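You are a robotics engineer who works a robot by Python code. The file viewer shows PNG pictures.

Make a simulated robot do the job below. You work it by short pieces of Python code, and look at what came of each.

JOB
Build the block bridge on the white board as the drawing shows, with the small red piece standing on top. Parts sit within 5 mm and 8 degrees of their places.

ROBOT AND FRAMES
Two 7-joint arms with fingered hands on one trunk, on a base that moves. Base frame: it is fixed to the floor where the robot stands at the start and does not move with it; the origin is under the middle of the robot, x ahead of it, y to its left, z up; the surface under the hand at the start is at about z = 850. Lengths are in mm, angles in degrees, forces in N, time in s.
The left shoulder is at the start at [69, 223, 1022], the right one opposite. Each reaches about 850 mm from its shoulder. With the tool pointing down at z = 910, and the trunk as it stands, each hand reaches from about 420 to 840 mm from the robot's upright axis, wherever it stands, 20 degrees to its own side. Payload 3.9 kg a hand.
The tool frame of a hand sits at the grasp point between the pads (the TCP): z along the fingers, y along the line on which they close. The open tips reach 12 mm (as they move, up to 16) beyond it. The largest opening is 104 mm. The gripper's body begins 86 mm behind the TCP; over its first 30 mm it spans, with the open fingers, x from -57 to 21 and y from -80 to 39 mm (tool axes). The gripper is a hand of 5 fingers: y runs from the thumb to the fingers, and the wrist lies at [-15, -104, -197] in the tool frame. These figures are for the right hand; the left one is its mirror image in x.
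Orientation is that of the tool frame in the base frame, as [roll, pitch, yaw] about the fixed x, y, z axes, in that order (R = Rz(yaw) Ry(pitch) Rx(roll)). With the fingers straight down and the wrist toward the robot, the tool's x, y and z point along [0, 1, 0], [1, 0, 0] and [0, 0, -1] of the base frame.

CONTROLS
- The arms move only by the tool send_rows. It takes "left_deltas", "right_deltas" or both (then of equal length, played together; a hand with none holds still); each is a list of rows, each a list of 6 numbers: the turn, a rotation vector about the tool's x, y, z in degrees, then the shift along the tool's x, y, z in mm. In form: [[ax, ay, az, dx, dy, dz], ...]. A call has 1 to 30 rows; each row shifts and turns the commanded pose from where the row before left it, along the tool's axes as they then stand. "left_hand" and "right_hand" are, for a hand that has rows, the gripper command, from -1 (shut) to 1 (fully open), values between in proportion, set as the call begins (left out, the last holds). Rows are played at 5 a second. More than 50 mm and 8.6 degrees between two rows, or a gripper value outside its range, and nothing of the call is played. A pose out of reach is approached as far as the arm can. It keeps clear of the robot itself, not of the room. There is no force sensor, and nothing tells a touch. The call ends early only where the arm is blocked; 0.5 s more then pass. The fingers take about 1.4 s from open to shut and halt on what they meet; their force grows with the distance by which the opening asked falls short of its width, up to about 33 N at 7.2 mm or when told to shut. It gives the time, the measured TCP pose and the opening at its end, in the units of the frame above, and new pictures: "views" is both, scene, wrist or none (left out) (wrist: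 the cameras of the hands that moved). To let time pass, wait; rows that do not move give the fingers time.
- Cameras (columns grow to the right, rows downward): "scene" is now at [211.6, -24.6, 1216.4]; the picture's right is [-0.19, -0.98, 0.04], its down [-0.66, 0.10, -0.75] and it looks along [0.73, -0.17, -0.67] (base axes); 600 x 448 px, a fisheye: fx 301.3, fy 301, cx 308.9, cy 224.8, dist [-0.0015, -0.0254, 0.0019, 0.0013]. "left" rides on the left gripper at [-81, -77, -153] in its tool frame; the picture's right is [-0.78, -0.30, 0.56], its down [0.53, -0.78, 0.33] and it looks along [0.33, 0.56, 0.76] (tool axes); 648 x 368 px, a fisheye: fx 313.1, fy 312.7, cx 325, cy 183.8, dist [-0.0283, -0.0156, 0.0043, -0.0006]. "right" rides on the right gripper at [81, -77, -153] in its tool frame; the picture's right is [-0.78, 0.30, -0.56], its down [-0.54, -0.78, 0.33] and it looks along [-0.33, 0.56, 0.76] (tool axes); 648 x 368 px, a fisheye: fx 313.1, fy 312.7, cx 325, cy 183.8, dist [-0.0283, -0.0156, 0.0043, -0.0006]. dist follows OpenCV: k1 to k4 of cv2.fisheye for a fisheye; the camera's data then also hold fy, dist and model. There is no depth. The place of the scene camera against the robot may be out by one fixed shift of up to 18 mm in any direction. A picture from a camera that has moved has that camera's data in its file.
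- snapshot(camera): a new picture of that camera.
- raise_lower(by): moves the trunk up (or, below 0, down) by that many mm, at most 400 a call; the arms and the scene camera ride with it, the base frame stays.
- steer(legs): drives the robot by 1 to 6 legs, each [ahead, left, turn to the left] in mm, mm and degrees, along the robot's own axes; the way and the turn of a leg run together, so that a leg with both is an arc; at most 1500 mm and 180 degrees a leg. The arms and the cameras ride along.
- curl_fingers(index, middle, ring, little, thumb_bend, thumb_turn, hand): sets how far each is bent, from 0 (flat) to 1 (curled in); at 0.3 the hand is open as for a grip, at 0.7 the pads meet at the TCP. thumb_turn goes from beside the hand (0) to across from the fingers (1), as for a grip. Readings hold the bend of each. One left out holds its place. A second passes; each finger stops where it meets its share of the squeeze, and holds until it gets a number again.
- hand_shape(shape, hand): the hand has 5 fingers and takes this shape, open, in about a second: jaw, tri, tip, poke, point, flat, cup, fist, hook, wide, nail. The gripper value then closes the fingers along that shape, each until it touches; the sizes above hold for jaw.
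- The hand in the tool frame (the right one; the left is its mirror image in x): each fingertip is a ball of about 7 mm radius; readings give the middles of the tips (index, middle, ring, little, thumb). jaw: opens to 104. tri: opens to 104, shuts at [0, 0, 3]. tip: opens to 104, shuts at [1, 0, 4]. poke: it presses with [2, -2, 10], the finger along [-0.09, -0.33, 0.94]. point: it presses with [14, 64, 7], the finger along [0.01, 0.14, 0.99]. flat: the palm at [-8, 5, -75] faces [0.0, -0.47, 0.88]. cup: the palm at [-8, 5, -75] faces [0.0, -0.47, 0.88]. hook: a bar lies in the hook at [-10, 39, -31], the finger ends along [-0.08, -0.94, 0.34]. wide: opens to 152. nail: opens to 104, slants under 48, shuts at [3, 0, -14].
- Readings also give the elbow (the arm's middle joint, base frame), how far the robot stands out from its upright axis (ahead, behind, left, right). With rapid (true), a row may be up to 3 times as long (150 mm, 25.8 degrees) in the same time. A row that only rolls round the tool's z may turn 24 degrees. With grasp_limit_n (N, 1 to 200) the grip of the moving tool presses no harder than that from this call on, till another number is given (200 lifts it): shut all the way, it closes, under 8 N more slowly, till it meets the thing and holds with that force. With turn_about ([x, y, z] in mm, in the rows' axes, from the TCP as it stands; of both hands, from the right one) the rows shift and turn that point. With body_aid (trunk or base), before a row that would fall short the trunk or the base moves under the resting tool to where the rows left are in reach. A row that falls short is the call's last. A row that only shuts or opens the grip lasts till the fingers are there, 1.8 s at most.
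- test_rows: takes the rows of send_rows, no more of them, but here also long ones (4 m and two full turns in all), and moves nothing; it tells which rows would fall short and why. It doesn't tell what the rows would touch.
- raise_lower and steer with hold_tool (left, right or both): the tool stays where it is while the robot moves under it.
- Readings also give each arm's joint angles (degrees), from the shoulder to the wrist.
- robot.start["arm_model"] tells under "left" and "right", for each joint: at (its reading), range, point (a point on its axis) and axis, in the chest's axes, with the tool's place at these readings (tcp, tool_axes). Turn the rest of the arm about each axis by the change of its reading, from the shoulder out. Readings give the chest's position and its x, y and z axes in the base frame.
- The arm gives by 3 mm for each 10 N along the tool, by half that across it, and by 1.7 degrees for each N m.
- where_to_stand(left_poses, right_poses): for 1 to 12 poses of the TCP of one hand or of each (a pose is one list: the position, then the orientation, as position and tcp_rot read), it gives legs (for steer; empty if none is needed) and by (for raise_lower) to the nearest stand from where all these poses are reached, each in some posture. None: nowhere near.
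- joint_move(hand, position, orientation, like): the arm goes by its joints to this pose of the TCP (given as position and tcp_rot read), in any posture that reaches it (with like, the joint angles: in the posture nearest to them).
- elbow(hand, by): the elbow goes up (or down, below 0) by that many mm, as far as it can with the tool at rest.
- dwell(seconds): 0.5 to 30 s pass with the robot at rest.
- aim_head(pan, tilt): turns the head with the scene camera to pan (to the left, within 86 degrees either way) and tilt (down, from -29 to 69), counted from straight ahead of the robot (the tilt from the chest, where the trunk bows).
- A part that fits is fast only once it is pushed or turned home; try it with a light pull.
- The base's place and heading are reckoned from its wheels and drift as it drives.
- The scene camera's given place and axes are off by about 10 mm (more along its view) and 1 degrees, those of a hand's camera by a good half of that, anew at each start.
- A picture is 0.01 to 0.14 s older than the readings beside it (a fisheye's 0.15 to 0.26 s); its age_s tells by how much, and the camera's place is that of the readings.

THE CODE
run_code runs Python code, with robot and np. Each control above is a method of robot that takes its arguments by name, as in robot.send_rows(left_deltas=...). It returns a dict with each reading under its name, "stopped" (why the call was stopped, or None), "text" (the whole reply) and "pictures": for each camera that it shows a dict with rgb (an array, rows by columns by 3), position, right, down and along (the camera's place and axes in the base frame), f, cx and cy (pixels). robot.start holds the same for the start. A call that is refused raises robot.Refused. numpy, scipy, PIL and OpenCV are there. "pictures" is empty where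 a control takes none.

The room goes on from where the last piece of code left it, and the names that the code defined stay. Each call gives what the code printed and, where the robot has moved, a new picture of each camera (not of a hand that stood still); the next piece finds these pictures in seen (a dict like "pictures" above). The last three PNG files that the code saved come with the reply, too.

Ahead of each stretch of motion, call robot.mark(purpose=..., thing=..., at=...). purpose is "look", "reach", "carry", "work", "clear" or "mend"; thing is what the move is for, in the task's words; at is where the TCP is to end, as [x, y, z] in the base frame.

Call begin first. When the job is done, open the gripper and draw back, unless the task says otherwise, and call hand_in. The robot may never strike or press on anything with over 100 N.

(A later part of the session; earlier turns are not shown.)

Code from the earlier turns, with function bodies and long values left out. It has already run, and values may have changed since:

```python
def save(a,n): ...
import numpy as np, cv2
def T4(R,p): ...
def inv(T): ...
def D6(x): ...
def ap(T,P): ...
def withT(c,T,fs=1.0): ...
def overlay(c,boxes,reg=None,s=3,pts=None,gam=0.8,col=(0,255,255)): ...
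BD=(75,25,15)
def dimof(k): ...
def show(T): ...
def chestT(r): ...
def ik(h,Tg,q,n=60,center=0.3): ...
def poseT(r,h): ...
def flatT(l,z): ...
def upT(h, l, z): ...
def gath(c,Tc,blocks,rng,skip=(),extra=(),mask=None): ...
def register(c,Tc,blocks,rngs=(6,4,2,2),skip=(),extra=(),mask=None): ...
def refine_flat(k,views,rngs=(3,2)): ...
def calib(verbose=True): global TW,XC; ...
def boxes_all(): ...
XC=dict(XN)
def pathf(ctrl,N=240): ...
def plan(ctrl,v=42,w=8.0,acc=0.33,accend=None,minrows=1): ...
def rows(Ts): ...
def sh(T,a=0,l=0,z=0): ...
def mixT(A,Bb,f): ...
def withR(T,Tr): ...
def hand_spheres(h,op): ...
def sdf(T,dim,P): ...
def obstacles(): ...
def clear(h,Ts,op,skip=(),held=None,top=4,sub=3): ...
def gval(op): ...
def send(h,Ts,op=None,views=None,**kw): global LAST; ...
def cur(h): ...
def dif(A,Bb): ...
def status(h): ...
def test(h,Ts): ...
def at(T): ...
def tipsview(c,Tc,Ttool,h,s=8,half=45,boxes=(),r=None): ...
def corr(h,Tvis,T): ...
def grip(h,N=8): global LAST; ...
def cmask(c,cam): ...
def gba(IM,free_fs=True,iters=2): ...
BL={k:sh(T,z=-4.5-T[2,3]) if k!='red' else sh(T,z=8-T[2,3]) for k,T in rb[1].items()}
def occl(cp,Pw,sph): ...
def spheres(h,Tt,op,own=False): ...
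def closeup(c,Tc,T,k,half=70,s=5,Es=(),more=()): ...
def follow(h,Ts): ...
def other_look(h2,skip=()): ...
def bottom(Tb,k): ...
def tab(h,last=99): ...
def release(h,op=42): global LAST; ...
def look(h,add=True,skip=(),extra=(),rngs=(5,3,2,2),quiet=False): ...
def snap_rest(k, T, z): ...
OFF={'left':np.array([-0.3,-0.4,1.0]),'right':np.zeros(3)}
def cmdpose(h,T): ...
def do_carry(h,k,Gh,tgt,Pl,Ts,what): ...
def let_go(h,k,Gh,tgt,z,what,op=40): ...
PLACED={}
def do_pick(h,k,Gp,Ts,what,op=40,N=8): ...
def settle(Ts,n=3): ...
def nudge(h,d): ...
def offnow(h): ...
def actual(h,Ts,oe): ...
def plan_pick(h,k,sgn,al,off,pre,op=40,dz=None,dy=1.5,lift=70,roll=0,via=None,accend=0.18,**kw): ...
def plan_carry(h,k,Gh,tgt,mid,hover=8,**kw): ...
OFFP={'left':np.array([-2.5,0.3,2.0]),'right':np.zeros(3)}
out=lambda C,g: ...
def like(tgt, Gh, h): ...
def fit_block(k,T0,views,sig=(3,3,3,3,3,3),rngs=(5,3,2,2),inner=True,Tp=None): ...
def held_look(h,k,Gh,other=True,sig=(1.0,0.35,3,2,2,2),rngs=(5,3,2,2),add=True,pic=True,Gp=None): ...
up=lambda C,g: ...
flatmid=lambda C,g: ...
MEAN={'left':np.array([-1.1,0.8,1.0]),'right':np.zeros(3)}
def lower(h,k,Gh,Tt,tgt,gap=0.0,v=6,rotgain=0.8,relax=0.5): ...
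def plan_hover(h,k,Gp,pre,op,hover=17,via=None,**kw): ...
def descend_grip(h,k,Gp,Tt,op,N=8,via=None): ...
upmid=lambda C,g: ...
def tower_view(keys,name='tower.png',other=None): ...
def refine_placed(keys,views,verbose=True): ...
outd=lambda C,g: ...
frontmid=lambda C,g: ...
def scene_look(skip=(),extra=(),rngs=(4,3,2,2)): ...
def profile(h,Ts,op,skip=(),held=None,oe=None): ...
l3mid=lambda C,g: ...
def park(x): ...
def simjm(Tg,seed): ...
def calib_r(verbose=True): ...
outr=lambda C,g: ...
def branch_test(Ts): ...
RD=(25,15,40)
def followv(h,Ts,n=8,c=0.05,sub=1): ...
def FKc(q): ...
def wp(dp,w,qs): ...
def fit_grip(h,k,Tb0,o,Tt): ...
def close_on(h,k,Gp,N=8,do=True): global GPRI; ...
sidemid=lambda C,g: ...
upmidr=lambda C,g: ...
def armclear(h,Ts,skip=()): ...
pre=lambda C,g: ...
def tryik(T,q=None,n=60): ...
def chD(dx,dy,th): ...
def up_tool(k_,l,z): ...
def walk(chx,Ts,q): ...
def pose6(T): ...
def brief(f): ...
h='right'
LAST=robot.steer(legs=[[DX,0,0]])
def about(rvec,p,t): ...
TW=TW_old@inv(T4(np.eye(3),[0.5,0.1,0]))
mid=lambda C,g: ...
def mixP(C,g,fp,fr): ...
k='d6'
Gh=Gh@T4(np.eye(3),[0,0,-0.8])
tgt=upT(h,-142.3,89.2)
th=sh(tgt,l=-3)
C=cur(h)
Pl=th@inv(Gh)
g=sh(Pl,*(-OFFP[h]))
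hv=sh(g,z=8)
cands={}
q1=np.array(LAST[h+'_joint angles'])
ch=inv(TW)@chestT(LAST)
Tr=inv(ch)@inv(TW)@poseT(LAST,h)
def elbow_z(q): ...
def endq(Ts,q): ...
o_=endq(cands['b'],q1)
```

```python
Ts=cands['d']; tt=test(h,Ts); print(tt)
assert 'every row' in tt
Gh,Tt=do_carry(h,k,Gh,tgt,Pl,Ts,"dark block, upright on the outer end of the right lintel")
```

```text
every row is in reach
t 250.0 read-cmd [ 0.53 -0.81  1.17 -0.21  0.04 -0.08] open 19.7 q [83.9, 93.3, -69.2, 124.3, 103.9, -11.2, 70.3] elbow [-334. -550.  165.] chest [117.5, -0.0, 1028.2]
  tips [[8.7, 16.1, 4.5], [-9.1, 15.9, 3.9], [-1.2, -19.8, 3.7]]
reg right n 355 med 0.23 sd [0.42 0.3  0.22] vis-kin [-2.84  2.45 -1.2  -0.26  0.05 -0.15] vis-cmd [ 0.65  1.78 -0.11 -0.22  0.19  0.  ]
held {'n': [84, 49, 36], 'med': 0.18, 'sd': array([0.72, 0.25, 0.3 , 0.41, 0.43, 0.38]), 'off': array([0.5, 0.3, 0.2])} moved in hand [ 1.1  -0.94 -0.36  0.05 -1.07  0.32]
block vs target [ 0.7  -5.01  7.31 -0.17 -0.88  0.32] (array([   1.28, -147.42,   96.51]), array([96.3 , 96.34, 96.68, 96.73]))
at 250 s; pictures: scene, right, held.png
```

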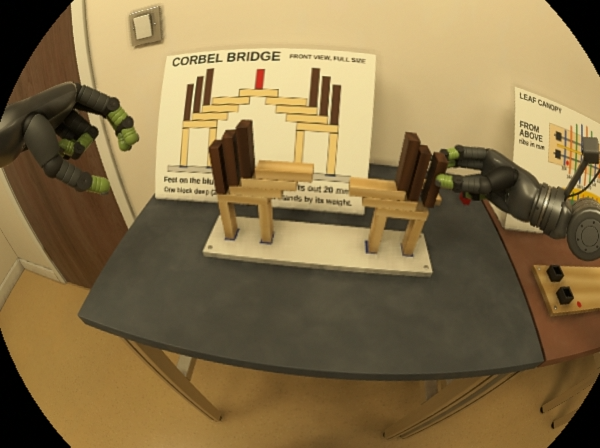

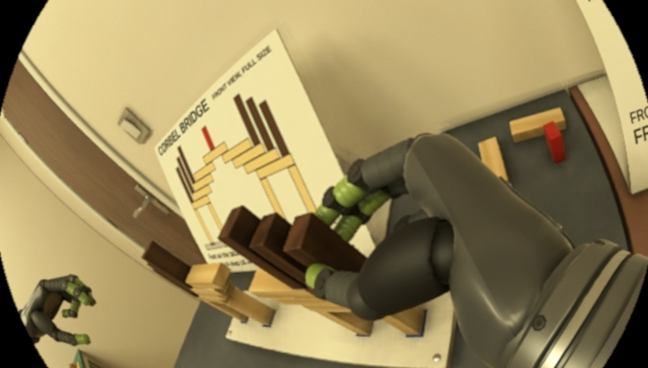

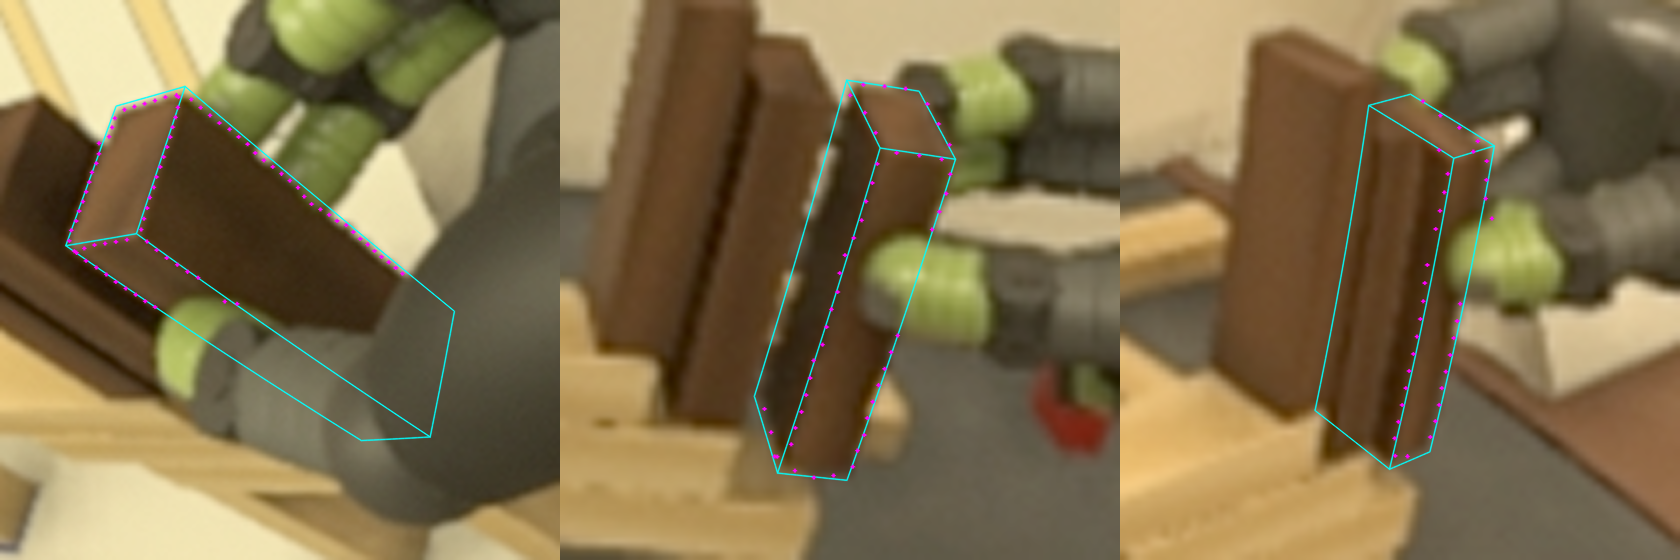

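```python
MEAN['right']=np.array([0.8,2.2,0.1])
Gh,Tt=lower(h,k,Gh,Tt,tgt,gap=-0.5,relax=0.3,v=5)
```

```text
t 251.7 read-cmd [ 3.03  0.58  1.9  -0.23 -0.08 -0.18] open 19.6 q [82.5, 92.8, -69.0, 125.2, 93.9, -10.4, 80.1] elbow [-332. -551.  165.] chest [117.4, 0.1, 1028.3]
  tips [[8.7, 16.1, 4.5], [-9.1, 15.9, 3.9], [0.0, -19.6, 3.1]]
reg right n 368 med 0.22 sd [0.34 0.25 0.2 ] vis-kin [-3.46  1.45 -0.53 -0.32 -0.01 -0.12] vis-cmd [ 0.68  2.44  0.24 -0.4  -0.01 -0.25]
held {'n': [85, 42, 28], 'med': 0.17, 'sd': array([0.65, 0.25, 0.35, 0.45, 0.44, 0.38]), 'off': array([0.5, 0.2, 0.1])} moved in hand [-0.31 -0.01  0.54  0.12  1.23  0.34]
block vs target [-0.25  0.49  0.37 -0.1   0.85  0.16] (array([  -0.81, -141.88,   89.57]), array([89.38, 89.4 , 89.75, 89.77]))
at 252 s; pictures: scene, right, held.png
```

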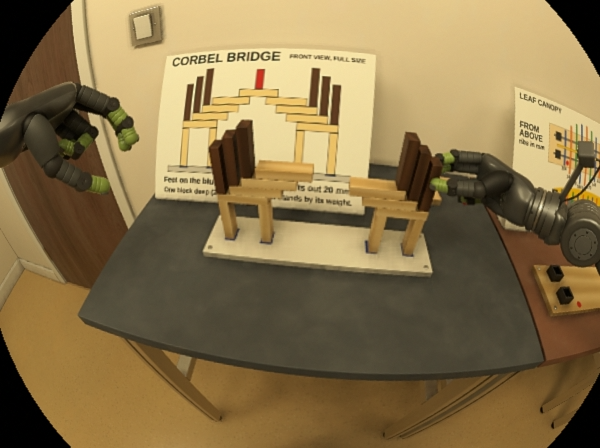

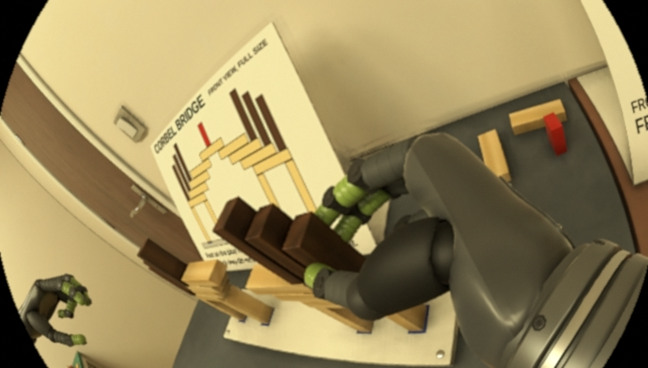

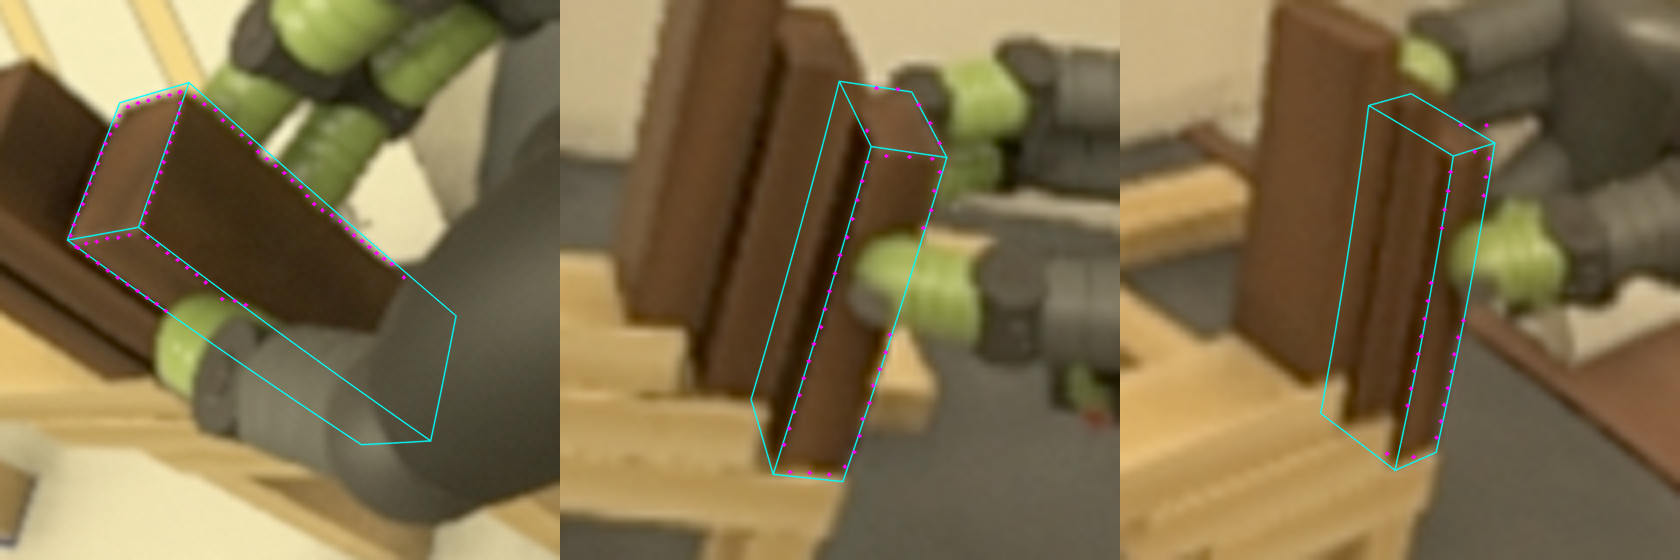

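```python
let_go(h,k,Gh,upT(h,-142.5,89.2),89.2,"dark block on the right lintel",op=42)
o=look(h,add=False,quiet=True); cs,Tcs=scene_look(); cl,Tcl=other_look('left')
Tt=o['Tc']@inv(XC[h]); sp=spheres(h,Tt,42); TL=Tcl@inv(XC['left'])
views=[(o['c'],o['Tc'],[spheres(h,Tt,42,True)]),(cs,Tcs,[sp,spheres('left',TL,43)]),(cl,Tcl,[sp,spheres('left',TL,43,True)])]
refine_placed(list(PLACED),views); tower_view(list(PLACED))
```

```text
t 253.4 read-cmd [ 3.12  0.61  1.8  -0.33 -0.07 -0.18] open 40.9 q [82.5, 92.8, -69.0, 125.2, 93.9, -10.4, 80.1] elbow [-332. -551.  165.] chest [117.5, -0.0, 1028.2]
  tips [[9.0, 28.2, 3.9], [-9.6, 28.3, 3.5], [0.4, -29.0, 2.3]]
reg right n 367 med 0.24 sd [0.32 0.24 0.2 ] vis-kin [-3.44  1.23 -0.52 -0.27 -0.03 -0.11] vis-cmd [ 0.75  2.36  0.12 -0.37 -0.   -0.24]
held {'n': [101, 43, 32], 'med': 0.13, 'sd': array([0.55, 0.25, 0.32, 0.48, 0.43, 0.39]), 'off': array([0.5, 0.2, 0. ])} moved in hand [-0.2   0.21 -0.42  0.   -0.81 -0.35]
FREE block vs target [-0.37  0.82 -0.17 -0.07  0.04 -0.19] (array([  -0.4 , -141.72,   89.03]), array([89.02, 89.03, 89.04, 89.05]))
l5 [58, 46, 40] 0.2 shift [-0.3   0.08 -0.12 -0.    0.   -0.05] vs place [ 1.05 -0.05 -0.23 -0.   -0.    0.35]
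l4 [32, 39, 50] 0.14 shift [-0.28  0.03 -0.06  0.   -0.   -0.22] vs place [ 0.34  0.61 -0.13  0.   -0.    1.83]
l1 [12, 17, 20] 0.13 shift [ 0.1  -0.1  -0.1   0.    0.    0.27] vs place [ 0.26 -0.13 -0.44  0.   -0.   -1.02]
l6 [19, 39, 38] 0.56 shift [ 0.11 -0.08 -0.05  0.    0.    0.53] vs place [-1.67 -0.36 -0.84 -0.    0.    1.48]
l3 [14, 29, 20] 0.24 shift [-0.02  0.16  0.02  0.    0.    0.23] vs place [-0.95 -0.28 -0.09  0.    0.   -0.69]
d1 [72, 70, 68] 0.17 shift [-0.16  0.07 -0.07  0.01  0.    0.71] vs place [-2.33 -0.62  0.24  0.02  0.   -0.34]
d2 [20, 49, 67] 0.19 shift [-1.35  0.06  0.11  0.   -0.    0.45] vs place [-2.41  0.79 -0.04  0.   -0.    5.68]
d3 [46, 78] 0.13 shift [-0.06  0.02 -0.09  0.   -0.01  0.18] vs place [-1.08 -0.05 -0.21  0.01 -0.01 -0.2 ]
l2 [54, 76, 60] 0.19 shift [-0.21 -0.19  0.07  0.   -0.    0.22] vs place [-0.45 -0.74  0.1   0.01 -0.01  0.57]
r4 [46, 42] 0.18 shift [-0.5   0.61 -0.05 -0.    0.    0.14] vs place [-0.6  -2.2  -0.05 -0.    0.    0.6 ]
r2 [42, 38] 0.19 shift [-0.85  0.87 -0.15  0.01 -0.   -0.02] vs place [-0.23  1.39  0.15  0.01 -0.    0.17]
r5 [23, 15] 0.16 shift [-0.34  0.01  0.01  0.    0.   -0.11] vs place [-0.79 -0.67  0.01  0.    0.   -0.09]
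r1 [9, 39, 22] 0.23 shift [ 0.29  0.35  0.15  0.    0.   -0.03] vs place [-0.94  1.05  0.15  0.    0.   -0.45]
r3 [36, 61, 47] 0.29 shift [-0.32  0.24  0.26 -0.   -0.01 -0.16] vs place [-0.81  1.    0.26 -0.   -0.01  0.41]
d4 [82, 69, 61] 0.14 shift [ 0.21 -0.07 -0.16  0.   -0.01 -1.04] vs place [ 0.17 -1.79  0.04  0.   -0.01 -0.4 ]
d5 [75, 45, 21] 0.11 shift [-0.1  -0.19 -0.03 -0.   -0.01 -0.01] vs place [ 0.37  0.15 -0.13 -0.   -0.01  0.86]
d6 [102, 40, 33] 0.13 shift [-0.08  0.08 -0.08  0.    0.    0.08] vs place [-0.45  0.9  -0.08  0.    0.   -0.11]
at 253 s; pictures: scene, right, held.png, tower.png
```

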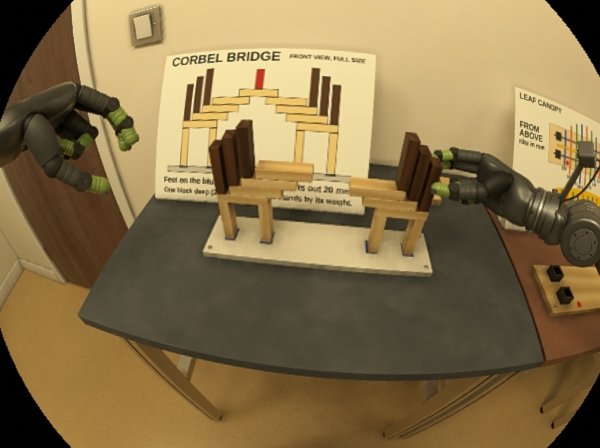

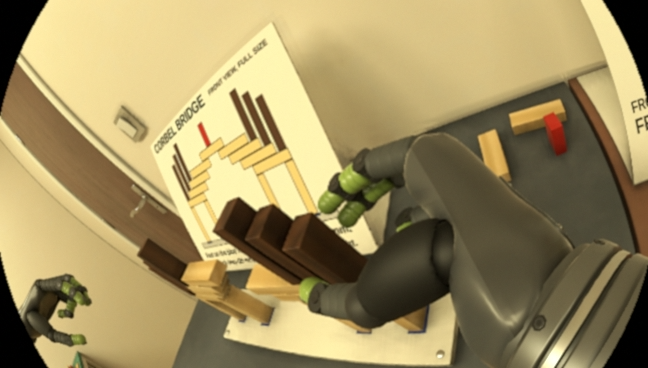

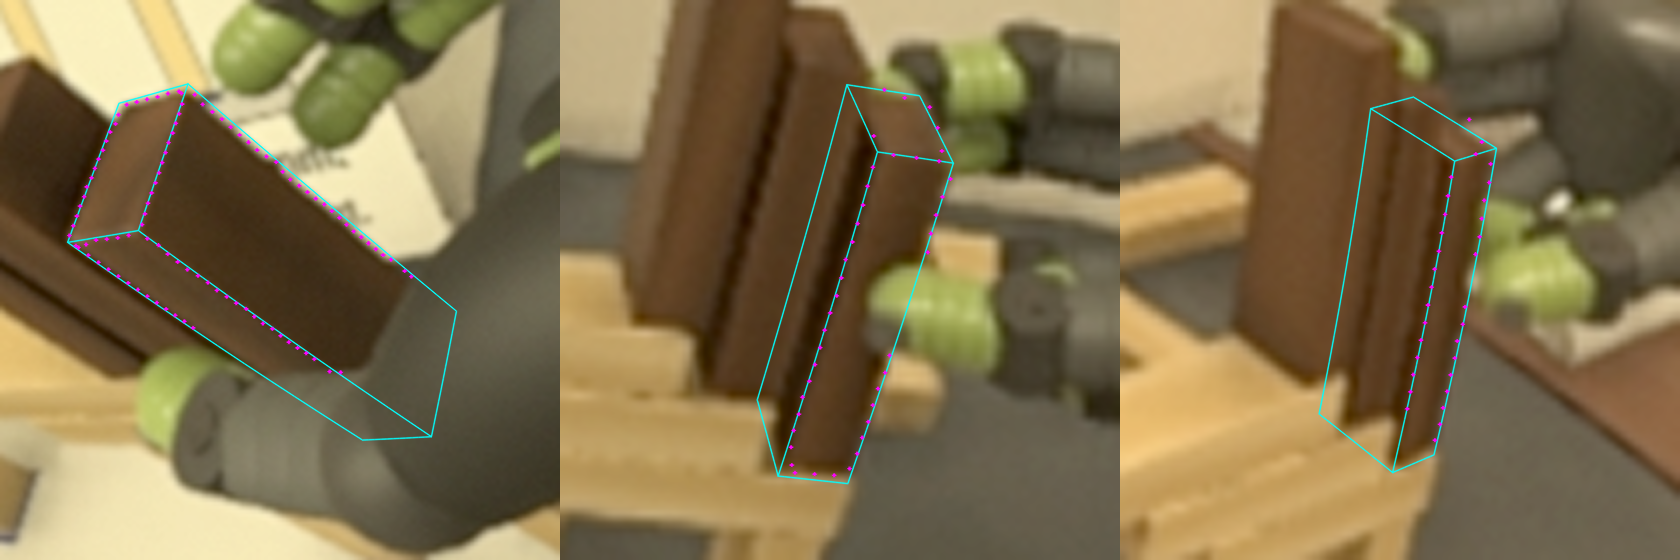

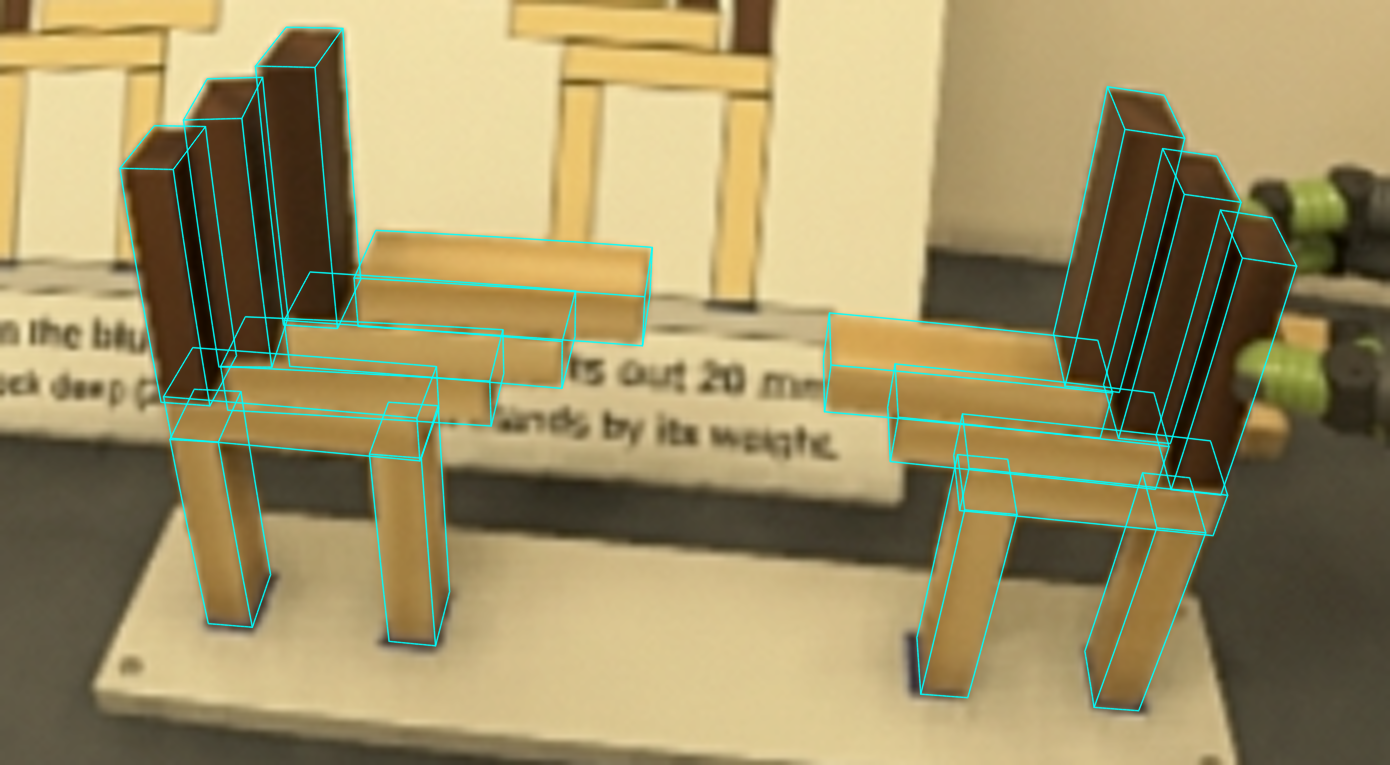

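```python
k='r6'; OFF['right']=np.array([0.7,1.8,1.3])
pre=lambda C,g:[sh(C,l=-32,z=14),sh(mixT(C,g,.2),l=-55,z=62),sh(mixT(C,g,.75),l=-15,z=75)]
Gp,Ts=plan_pick(h,k,1,12,15,pre,op=41,dz=7.3,dy=-0.3,via=lambda g:[sh(g,z=62),sh(g,z=32)])
profile(h,Ts,41,oe=OFF[h]); armclear(h,Ts); print(followv(h,Ts)); print(show(Ts[-1]),[show(T)[:3].round().tolist() for T in Ts[-6:]])
```

```text
r6 rows 21 grasp [ 169.4 -227.     2.8 -180.    12.  -176. ] 
 clear [(2.7, 'table', 'idx', 1.0), (5.0, 'd6', 'thumb', 0.03), (7.3, 'r6', 'thumb', 0.98), (12.1, 'd5', 'thumb', 0.0), (20.8, 'red', 'thumb', 1.0), (23.2, 'sign2', 'wrist', 1.0)] 
 every row is in reach (array([103.,  50., -83.,  52., 120., -78., -83.]), np.float64(0.0), array([-144., -404.,  165.]), array([ 150., -335.,  198.]))
['5d6', '5d6', '16d6', '32d6', '45d6', '55d6', '63d6', '71d6', '80d6', '86sign2', '77sign2', '71sign2', '65sign2', '59sign2', '54sign2', '51sign2', '48sign2', '45sign2', '27r6', '11r6', '7table', '3table']
 forearm [(15, 'sign2', 21), (82, 'wall', 19), (90, 'jig', 21)] joint margin 17
[[107, -10, 67], [129, -15, 43], [140, -23, 27], [145, -31, 15], [147, -39, 6], [147, -45, -2], [146, -52, -9], [144, -58, -15], [142, -64, -22], [139, -69, -28], [137, -73, -35], [134, -77, -42], [132, -80, -50], [129, -82, -57], [127, -84, -64], [124, -84, -71], [122, -84, -77], [120, -81, -81], [120, -80, -82], [120, -78, -83], [120, -78, -83]]
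[ 168.7 -228.8    1.5 -180.    12.  -176. ] [[154.0, -227.0, 78.0], [163.0, -228.0, 62.0], [168.0, -229.0, 37.0], [169.0, -229.0, 18.0], [169.0, -229.0, 6.0], [169.0, -229.0, 2.0]]
at 253 s; pictures: scene
```

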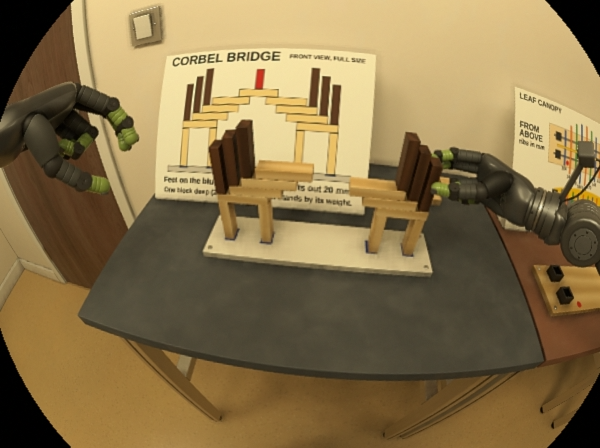

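```python
ob=obstacles()
save(overlay(withT(cl,Tcl),[ob['sign2'],ob['panel']],(400,0,648,220),5,gam=0.9),'ov.png')
save(overlay(withT(o['c'],o['Tc']),[ob['sign2'],ob['panel'],(BL['r7'],BD),(BL['red'],RD),(BL['r6'],BD)],(440,0,648,240),5,gam=0.9),'ov2.png')
save(overlay(withT(cs,Tcs),[ob['sign2']],(440,60,600,260),5,gam=0.9),'ov3.png')
```

```text
at 253 s; pictures: ov.png, ov2.png, ov3.png
```

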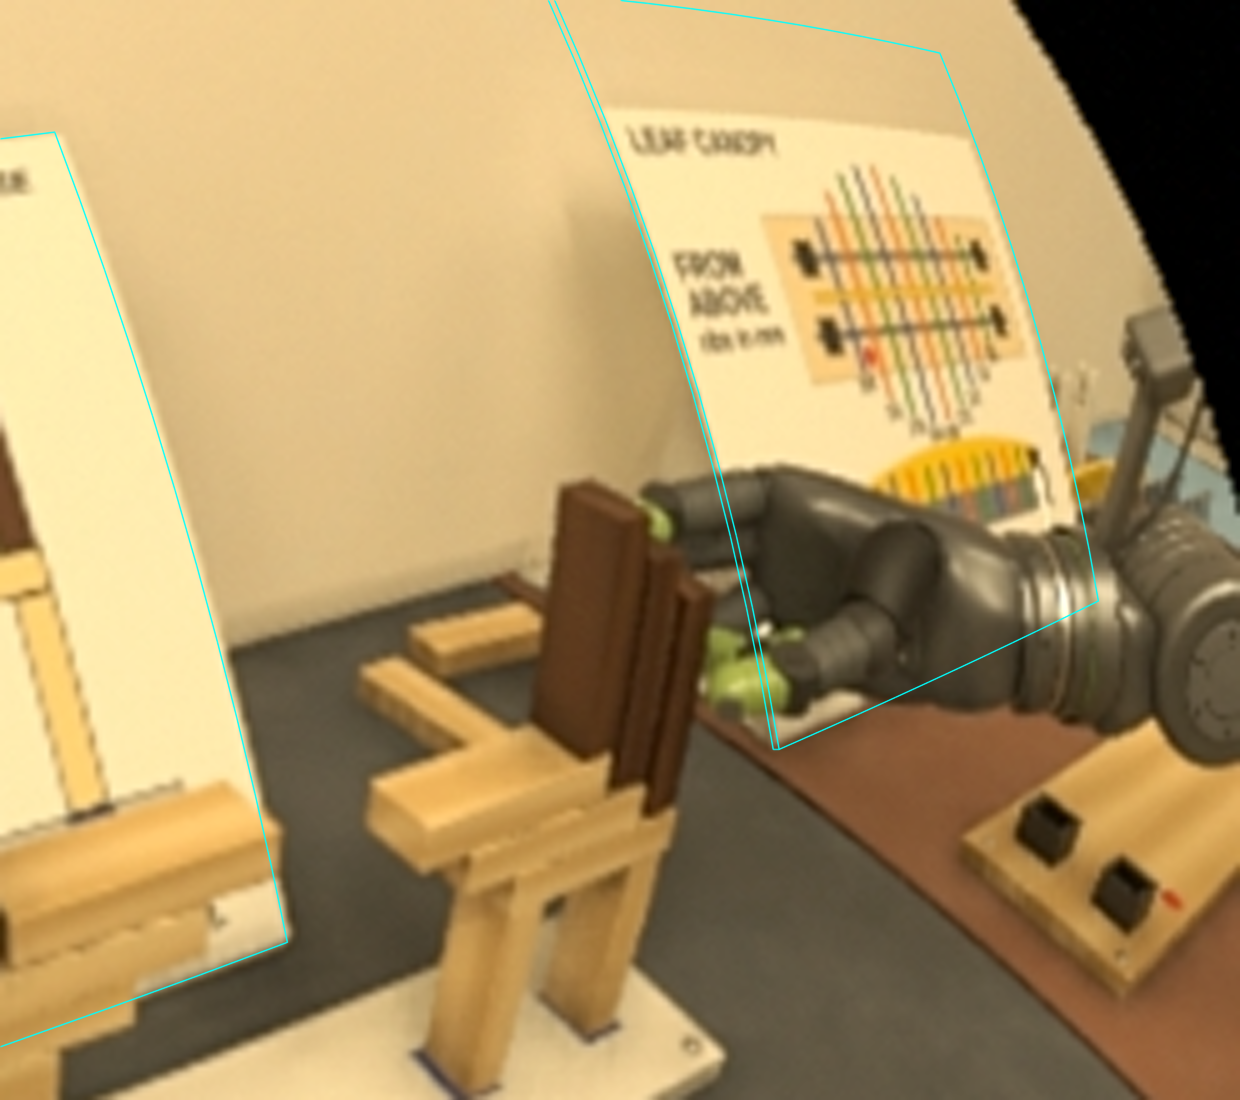

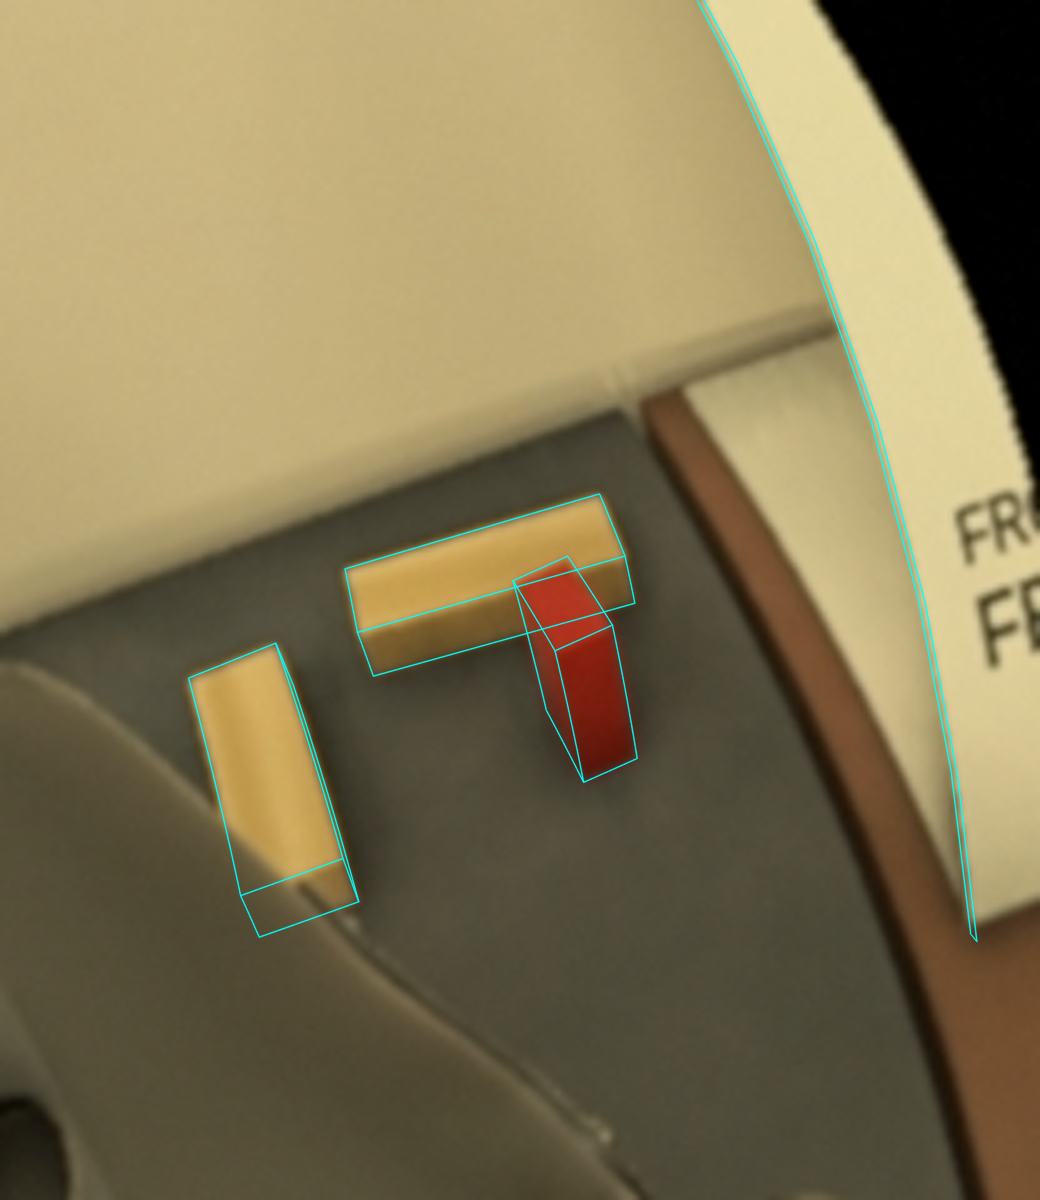

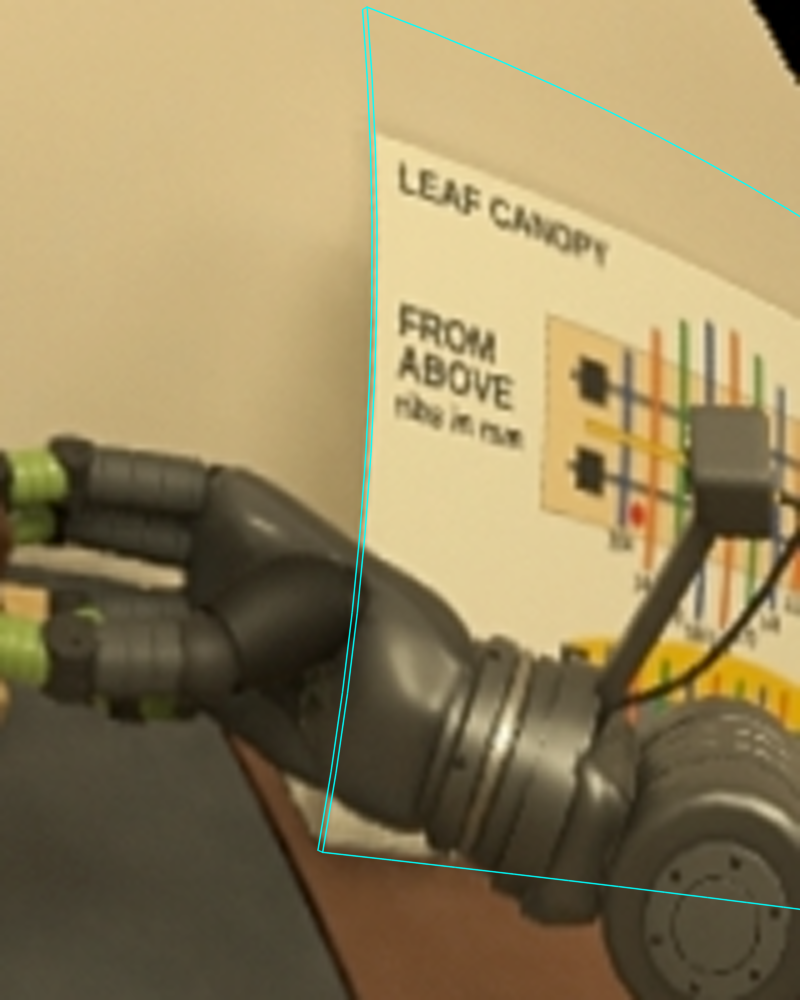

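```python
pre=lambda C,g:[sh(C,l=-36,z=16),sh(mixT(C,g,.18),l=-52,z=62),sh(mixT(C,g,.75),l=-12,z=72)]
Gp,Ts=plan_pick(h,k,1,13,18,pre,op=41,dz=7.4,dy=-0.3,via=lambda g:[sh(g,z=62),sh(g,z=32)],acc=0.27)
profile(h,Ts,41,oe=OFF[h]); armclear(h,Ts); print(followv(h,Ts))
Gh=do_pick(h,k,Gp,Ts,"light block for the right side's top layer",op=41)
```

```text
r6 rows 22 grasp [ 166.4 -227.2    2.9 -180.    13.  -176. ] 
 clear [(2.7, 'table', 'idx', 1.0), (5.1, 'd6', 'thumb', 0.05), (7.3, 'r6', 'thumb', 0.98), (12.1, 'd5', 'thumb', 0.0), (20.9, 'red', 'thumbK', 1.0), (27.0, 'sign2', 'wrist', 1.0)] 
 every row is in reach (array([102.,  52., -82.,  54., 119., -77., -82.]), np.float64(0.0), array([-148., -411.,  163.]), array([ 143., -335.,  197.]))
['5d6', '5d6', '12d6', '28d6', '40d6', '50d6', '57d6', '64d6', '72d6', '79d6', '86d6', '78sign2', '73sign2', '66sign2', '61sign2', '58sign2', '54sign2', '52sign2', '48red', '26r6', '11r6', '7table', '3table']
 forearm [(19, 'sign2', 22), (88, 'jig', 22), (89, 'wall', 22)] joint margin 17
[[105, -10, 69], [123, -13, 51], [137, -20, 33], [143, -28, 21], [146, -35, 11], [147, -41, 3], [146, -47, -4], [145, -53, -11], [143, -59, -17], [141, -64, -24], [138, -69, -30], [136, -73, -37], [133, -76, -44], [131, -79, -51], [128, -81, -58], [126, -82, -65], [123, -83, -71], [121, -82, -77], [120, -80, -80], [119, -78, -81], [119, -77, -82], [119, -77, -82]]
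read vs grasp [ 0.25 -1.22 -0.68  0.09  0.11  0.16]
t 259.7 read-cmd [0.79 0.43 0.42 0.08 0.21 0.06] open 19.1 q [101.0, 51.5, -78.6, 55.0, 116.7, -78.0, -80.9] elbow [-146. -413.  157.] chest [117.1, 0.4, 1027.8]
  tips [[8.5, 15.3, 4.4], [-7.8, 15.8, 4.4], [0.3, -19.8, 3.4]]
reg right n 27 med 0.04 sd [7.02 2.2  4.38] vis-kin [-3.42  1.44  2.52  0.41 -0.11  0.01] vis-cmd [-0.41  2.06  2.02  0.17  0.14  0.07]
tool vs grasp [-1.11  0.26  0.72  0.17  0.13  0.07]
{'n': [66], 'med': 0.24, 'sd': array([0.38, 0.1 , 0.38, 0.28, 0.25, 0.29]), 'off': array([0.])} block moved [ 0.52 -3.04 -0.08 -0.05 -0.03  1.14] 
 in hand [-17.1  -3.1  12.3 180.   12.9  -1.1] tips on block [[26.3, -18.9, 2.1], [10.5, -19.1, 5.7], [19.2, 16.3, 4.8]]
at 260 s; pictures: scene, right, grip.png
```

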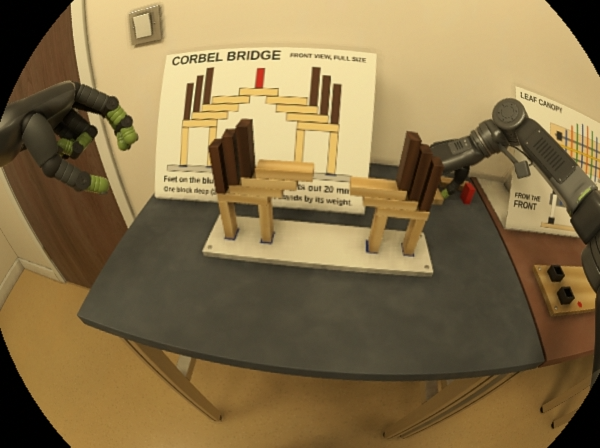

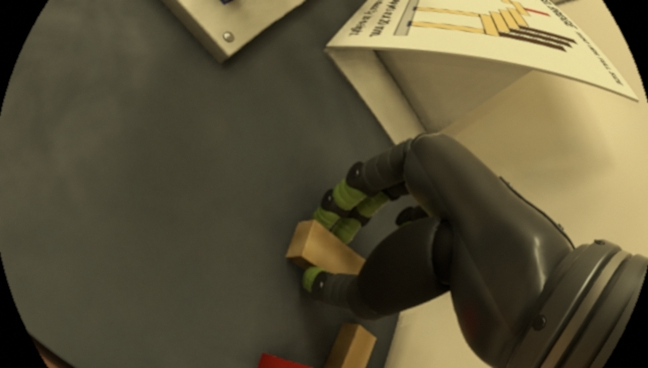

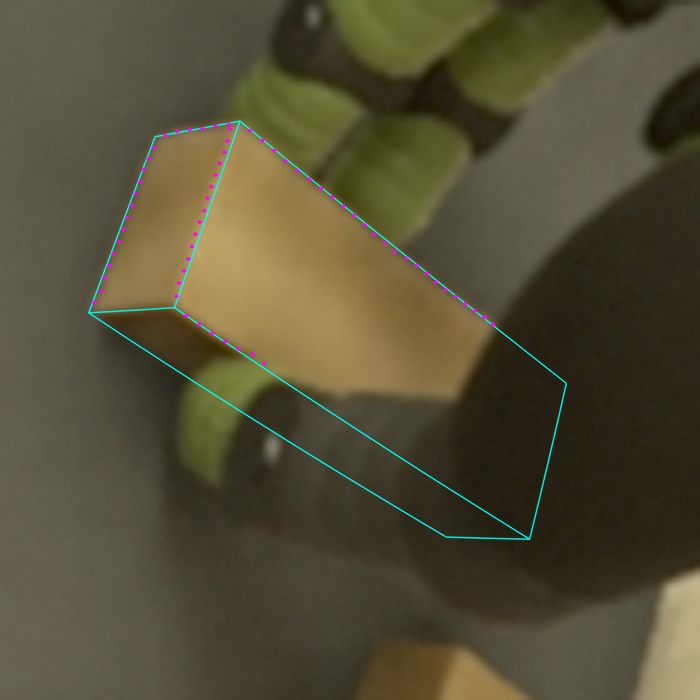

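```python
tgt=like(flatT(-52.5,119.1),Gh,h); th=sh(tgt,l=2.5)
OFFP['right']=np.array([0.2,1.8,0.6])
C=cur(h); Pl=th@inv(Gh); g=sh(Pl,*(-OFFP[h])); hv=sh(g,z=8); print(show(Pl))
def P_(fr,a,l,z): return T4(mixT(C,g,fr)[:3,:3],[a,l,z])
cands={}
for nm,m_ in dict(
 a=[sh(C,z=55,l=3),P_(.2,140,-200,150),P_(.65,105,-110,205),P_(.95,45,-22,200),sh(g,z=45,l=10,a=4),sh(g,z=22,l=3)],
 b=[sh(C,z=55,l=3),P_(.2,135,-200,165),P_(.65,85,-120,235),P_(.95,25,-22,225),sh(g,z=50,l=10),sh(g,z=22,l=3)],
 ).items():
    T_=plan([C]+m_+[hv],acc=0.3,accend=0.22); cands[nm]=T_
    print(nm,len(T_)-1,follow(h,T_)[::2]); profile(h,T_,25,skip=[k],held=(Gh,dimof(k))); armclear(h,T_)
    print(clear(h,actual(h,T_,OFFP[h])[2:],25,skip=[k],held=(Gh,dimof(k)),top=7)); print(test(h,T_))
print('at place',clear(h,[sh(tgt@inv(Gh),z=8),tgt@inv(Gh)],42,skip=[k],top=5))
def handgap(Ts,op=25):
    PL_,RL_=spheres('left',cur('left'),43); best=1e9
    for T in Ts:
        P,R_=spheres('right',T,op); best=min(best,(np.linalg.norm(P[:,None]-PL_[None],axis=2)-R_[:,None]-RL_[None]).min())
    return round(best)
print('to left hand',handgap(cands['a']))
```

```text
[  3.5 -30.7 134.8 179.8  12.9  88.9]
a 18 (array([ 139.,   27., -105.,   99.,   84.,  -95.,   78.]), array([-157., -299.,  335.]))
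['-2table', '5table', '21r7', '46r7', '75wall', '83panel', '78panel', '73panel', '70panel', '69panel', '58d4', '47d4', '39d4', '44d4', '22d4', '18d4', '14d4', '10d4', '8r3']
 forearm [(19, 'sign2', 0), (83, 'jig', 0), (89, 'wall', 1)] joint margin 18
[(7.8, 'r3', 'held', 1.0), (9.2, 'd4', 'held', 1.0), (14.0, 'r3', 'thumb', 1.0), (21.1, 'r7', 'held', 0.0), (22.8, 'r1', 'held', 1.0), (24.2, 'table', 'held', 0.0), (24.4, 'l2', 'held', 0.9)]
every row is in reach
b 19 (array([ 140.,   27., -106.,   99.,   85.,  -94.,   78.]), array([-159., -299.,  338.]))
['-2table', '5table', '20r7', '43r7', '74wall', '85wall', '88panel', '88panel', '81d6', '70d5', '59d4', '48d4', '41d4', '37d4', '23d4', '14d4', '17d4', '13d4', '10d4', '8r3']
 forearm [(19, 'sign2', 0), (83, 'jig', 0), (89, 'wall', 1)] joint margin 18
[(7.8, 'r3', 'held', 1.0), (8.9, 'd4', 'held', 0.75), (14.0, 'r3', 'thumb', 1.0), (20.3, 'r7', 'held', 0.0), (22.6, 'table', 'held', 0.0), (22.8, 'r1', 'held', 1.0), (24.6, 'l2', 'held', 0.9)]
every row is in reach
at place [(9.2, 'r3', 'thumb', 1.0), (23.6, 'd4', 'lit', 1.0), (29.3, 'r1', 'thumb', 1.0), (38.3, 'l2', 'idx', 1.0), (41.7, 'd5', 'lit', 1.0)]
to left hand 84
at 260 s; pictures: scene
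```

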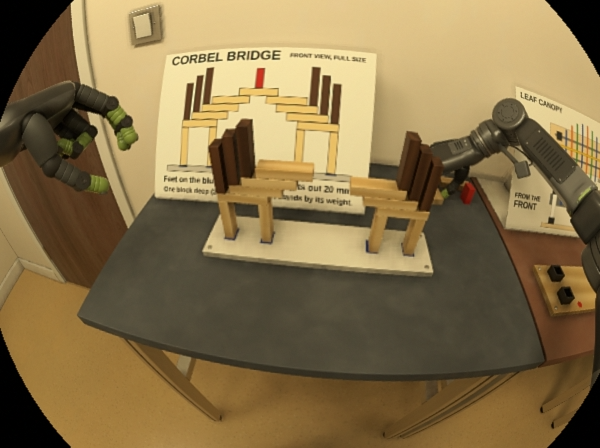

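```python
m_=[sh(C,z=55,l=3),P_(.2,140,-200,150),P_(.65,105,-105,205),P_(.97,48,-14,198),sh(g,z=42,l=13,a=5),sh(g,z=22,l=4)]
Ts=plan([C]+m_+[hv],v=40,acc=0.3,accend=0.18)
def lagged(Ts,al=0.5):
    o=[Ts[0]]
    for T in Ts[1:]+[Ts[-1]]*3: o.append(mixT(o[-1],T,al))
    return o
profile(h,Ts,25,skip=[k],held=(Gh,dimof(k))); profile(h,lagged(Ts),25,skip=[k],held=(Gh,dimof(k)))
tt=test(h,Ts); print(len(Ts)-1,tt)
cl_=clear(h,actual(h,lagged(Ts),OFFP[h])[3:],25,skip=[k],held=(Gh,dimof(k)),top=4); print(cl_)
if 'every row' in tt and cl_[0][0]>7:
    Gh,Tt=do_carry(h,k,Gh,tgt,Pl,Ts,"light block, top layer of the right side")
```

```text
['-2table', '5table', '20r7', '43r7', '73wall', '82wall', '78panel', '73panel', '68panel', '67panel', '60d4', '50d4', '42d4', '46d4', '34d4', '22d4', '20d4', '14d4', '10d4', '8r3']
['-2table', '1table', '12table', '26r7', '51r7', '76wall', '81panel', '75panel', '70panel', '66panel', '66panel', '58d4', '47d4', '39d4', '44d4', '30d4', '13d4', '12d4', '11d4', '10d4', '10d4', '9d4', '9r3']
19 every row is in reach
[(8.8, 'r3', 'held', 1.0), (9.3, 'd4', 'held', 1.0), (14.9, 'r3', 'thumb', 1.0), (23.8, 'r1', 'held', 1.0)]
t 264.2 read-cmd [ 1.43  3.37  0.61 -0.34  0.14 -0.13] open 17.8 q [132.3, 28.1, -96.1, 99.0, 79.0, -102.1, 77.3] elbow [-139. -300.  307.] chest [116.6, 0.8, 1028.7]
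  tips [[8.5, 15.3, 4.4], [-8.9, 14.8, 3.7], [-0.7, -20.9, 3.1]]
reg right n 443 med 0.32 sd [0.11 0.15 0.1 ] vis-kin [-2.8   0.23  1.26  0.11  0.03  0.11] vis-cmd [-0.21  2.86  0.92 -0.18  0.24 -0.22]
held {'n': [75, 67, 49], 'med': 0.21, 'sd': array([0.62, 0.29, 0.35, 0.39, 0.58, 0.48]), 'off': array([0.3, 0.2, 0.1])} moved in hand [ 0.93  0.25  0.37  0.31  0.59 -0.63]
block vs target [ 0.41  3.8   8.76  0.13  0.83 -0.85] (array([  0.3 , -48.68, 127.86]), array([127.6 , 127.77, 127.96, 128.13]))
at 264 s; pictures: scene, right, held.png
```

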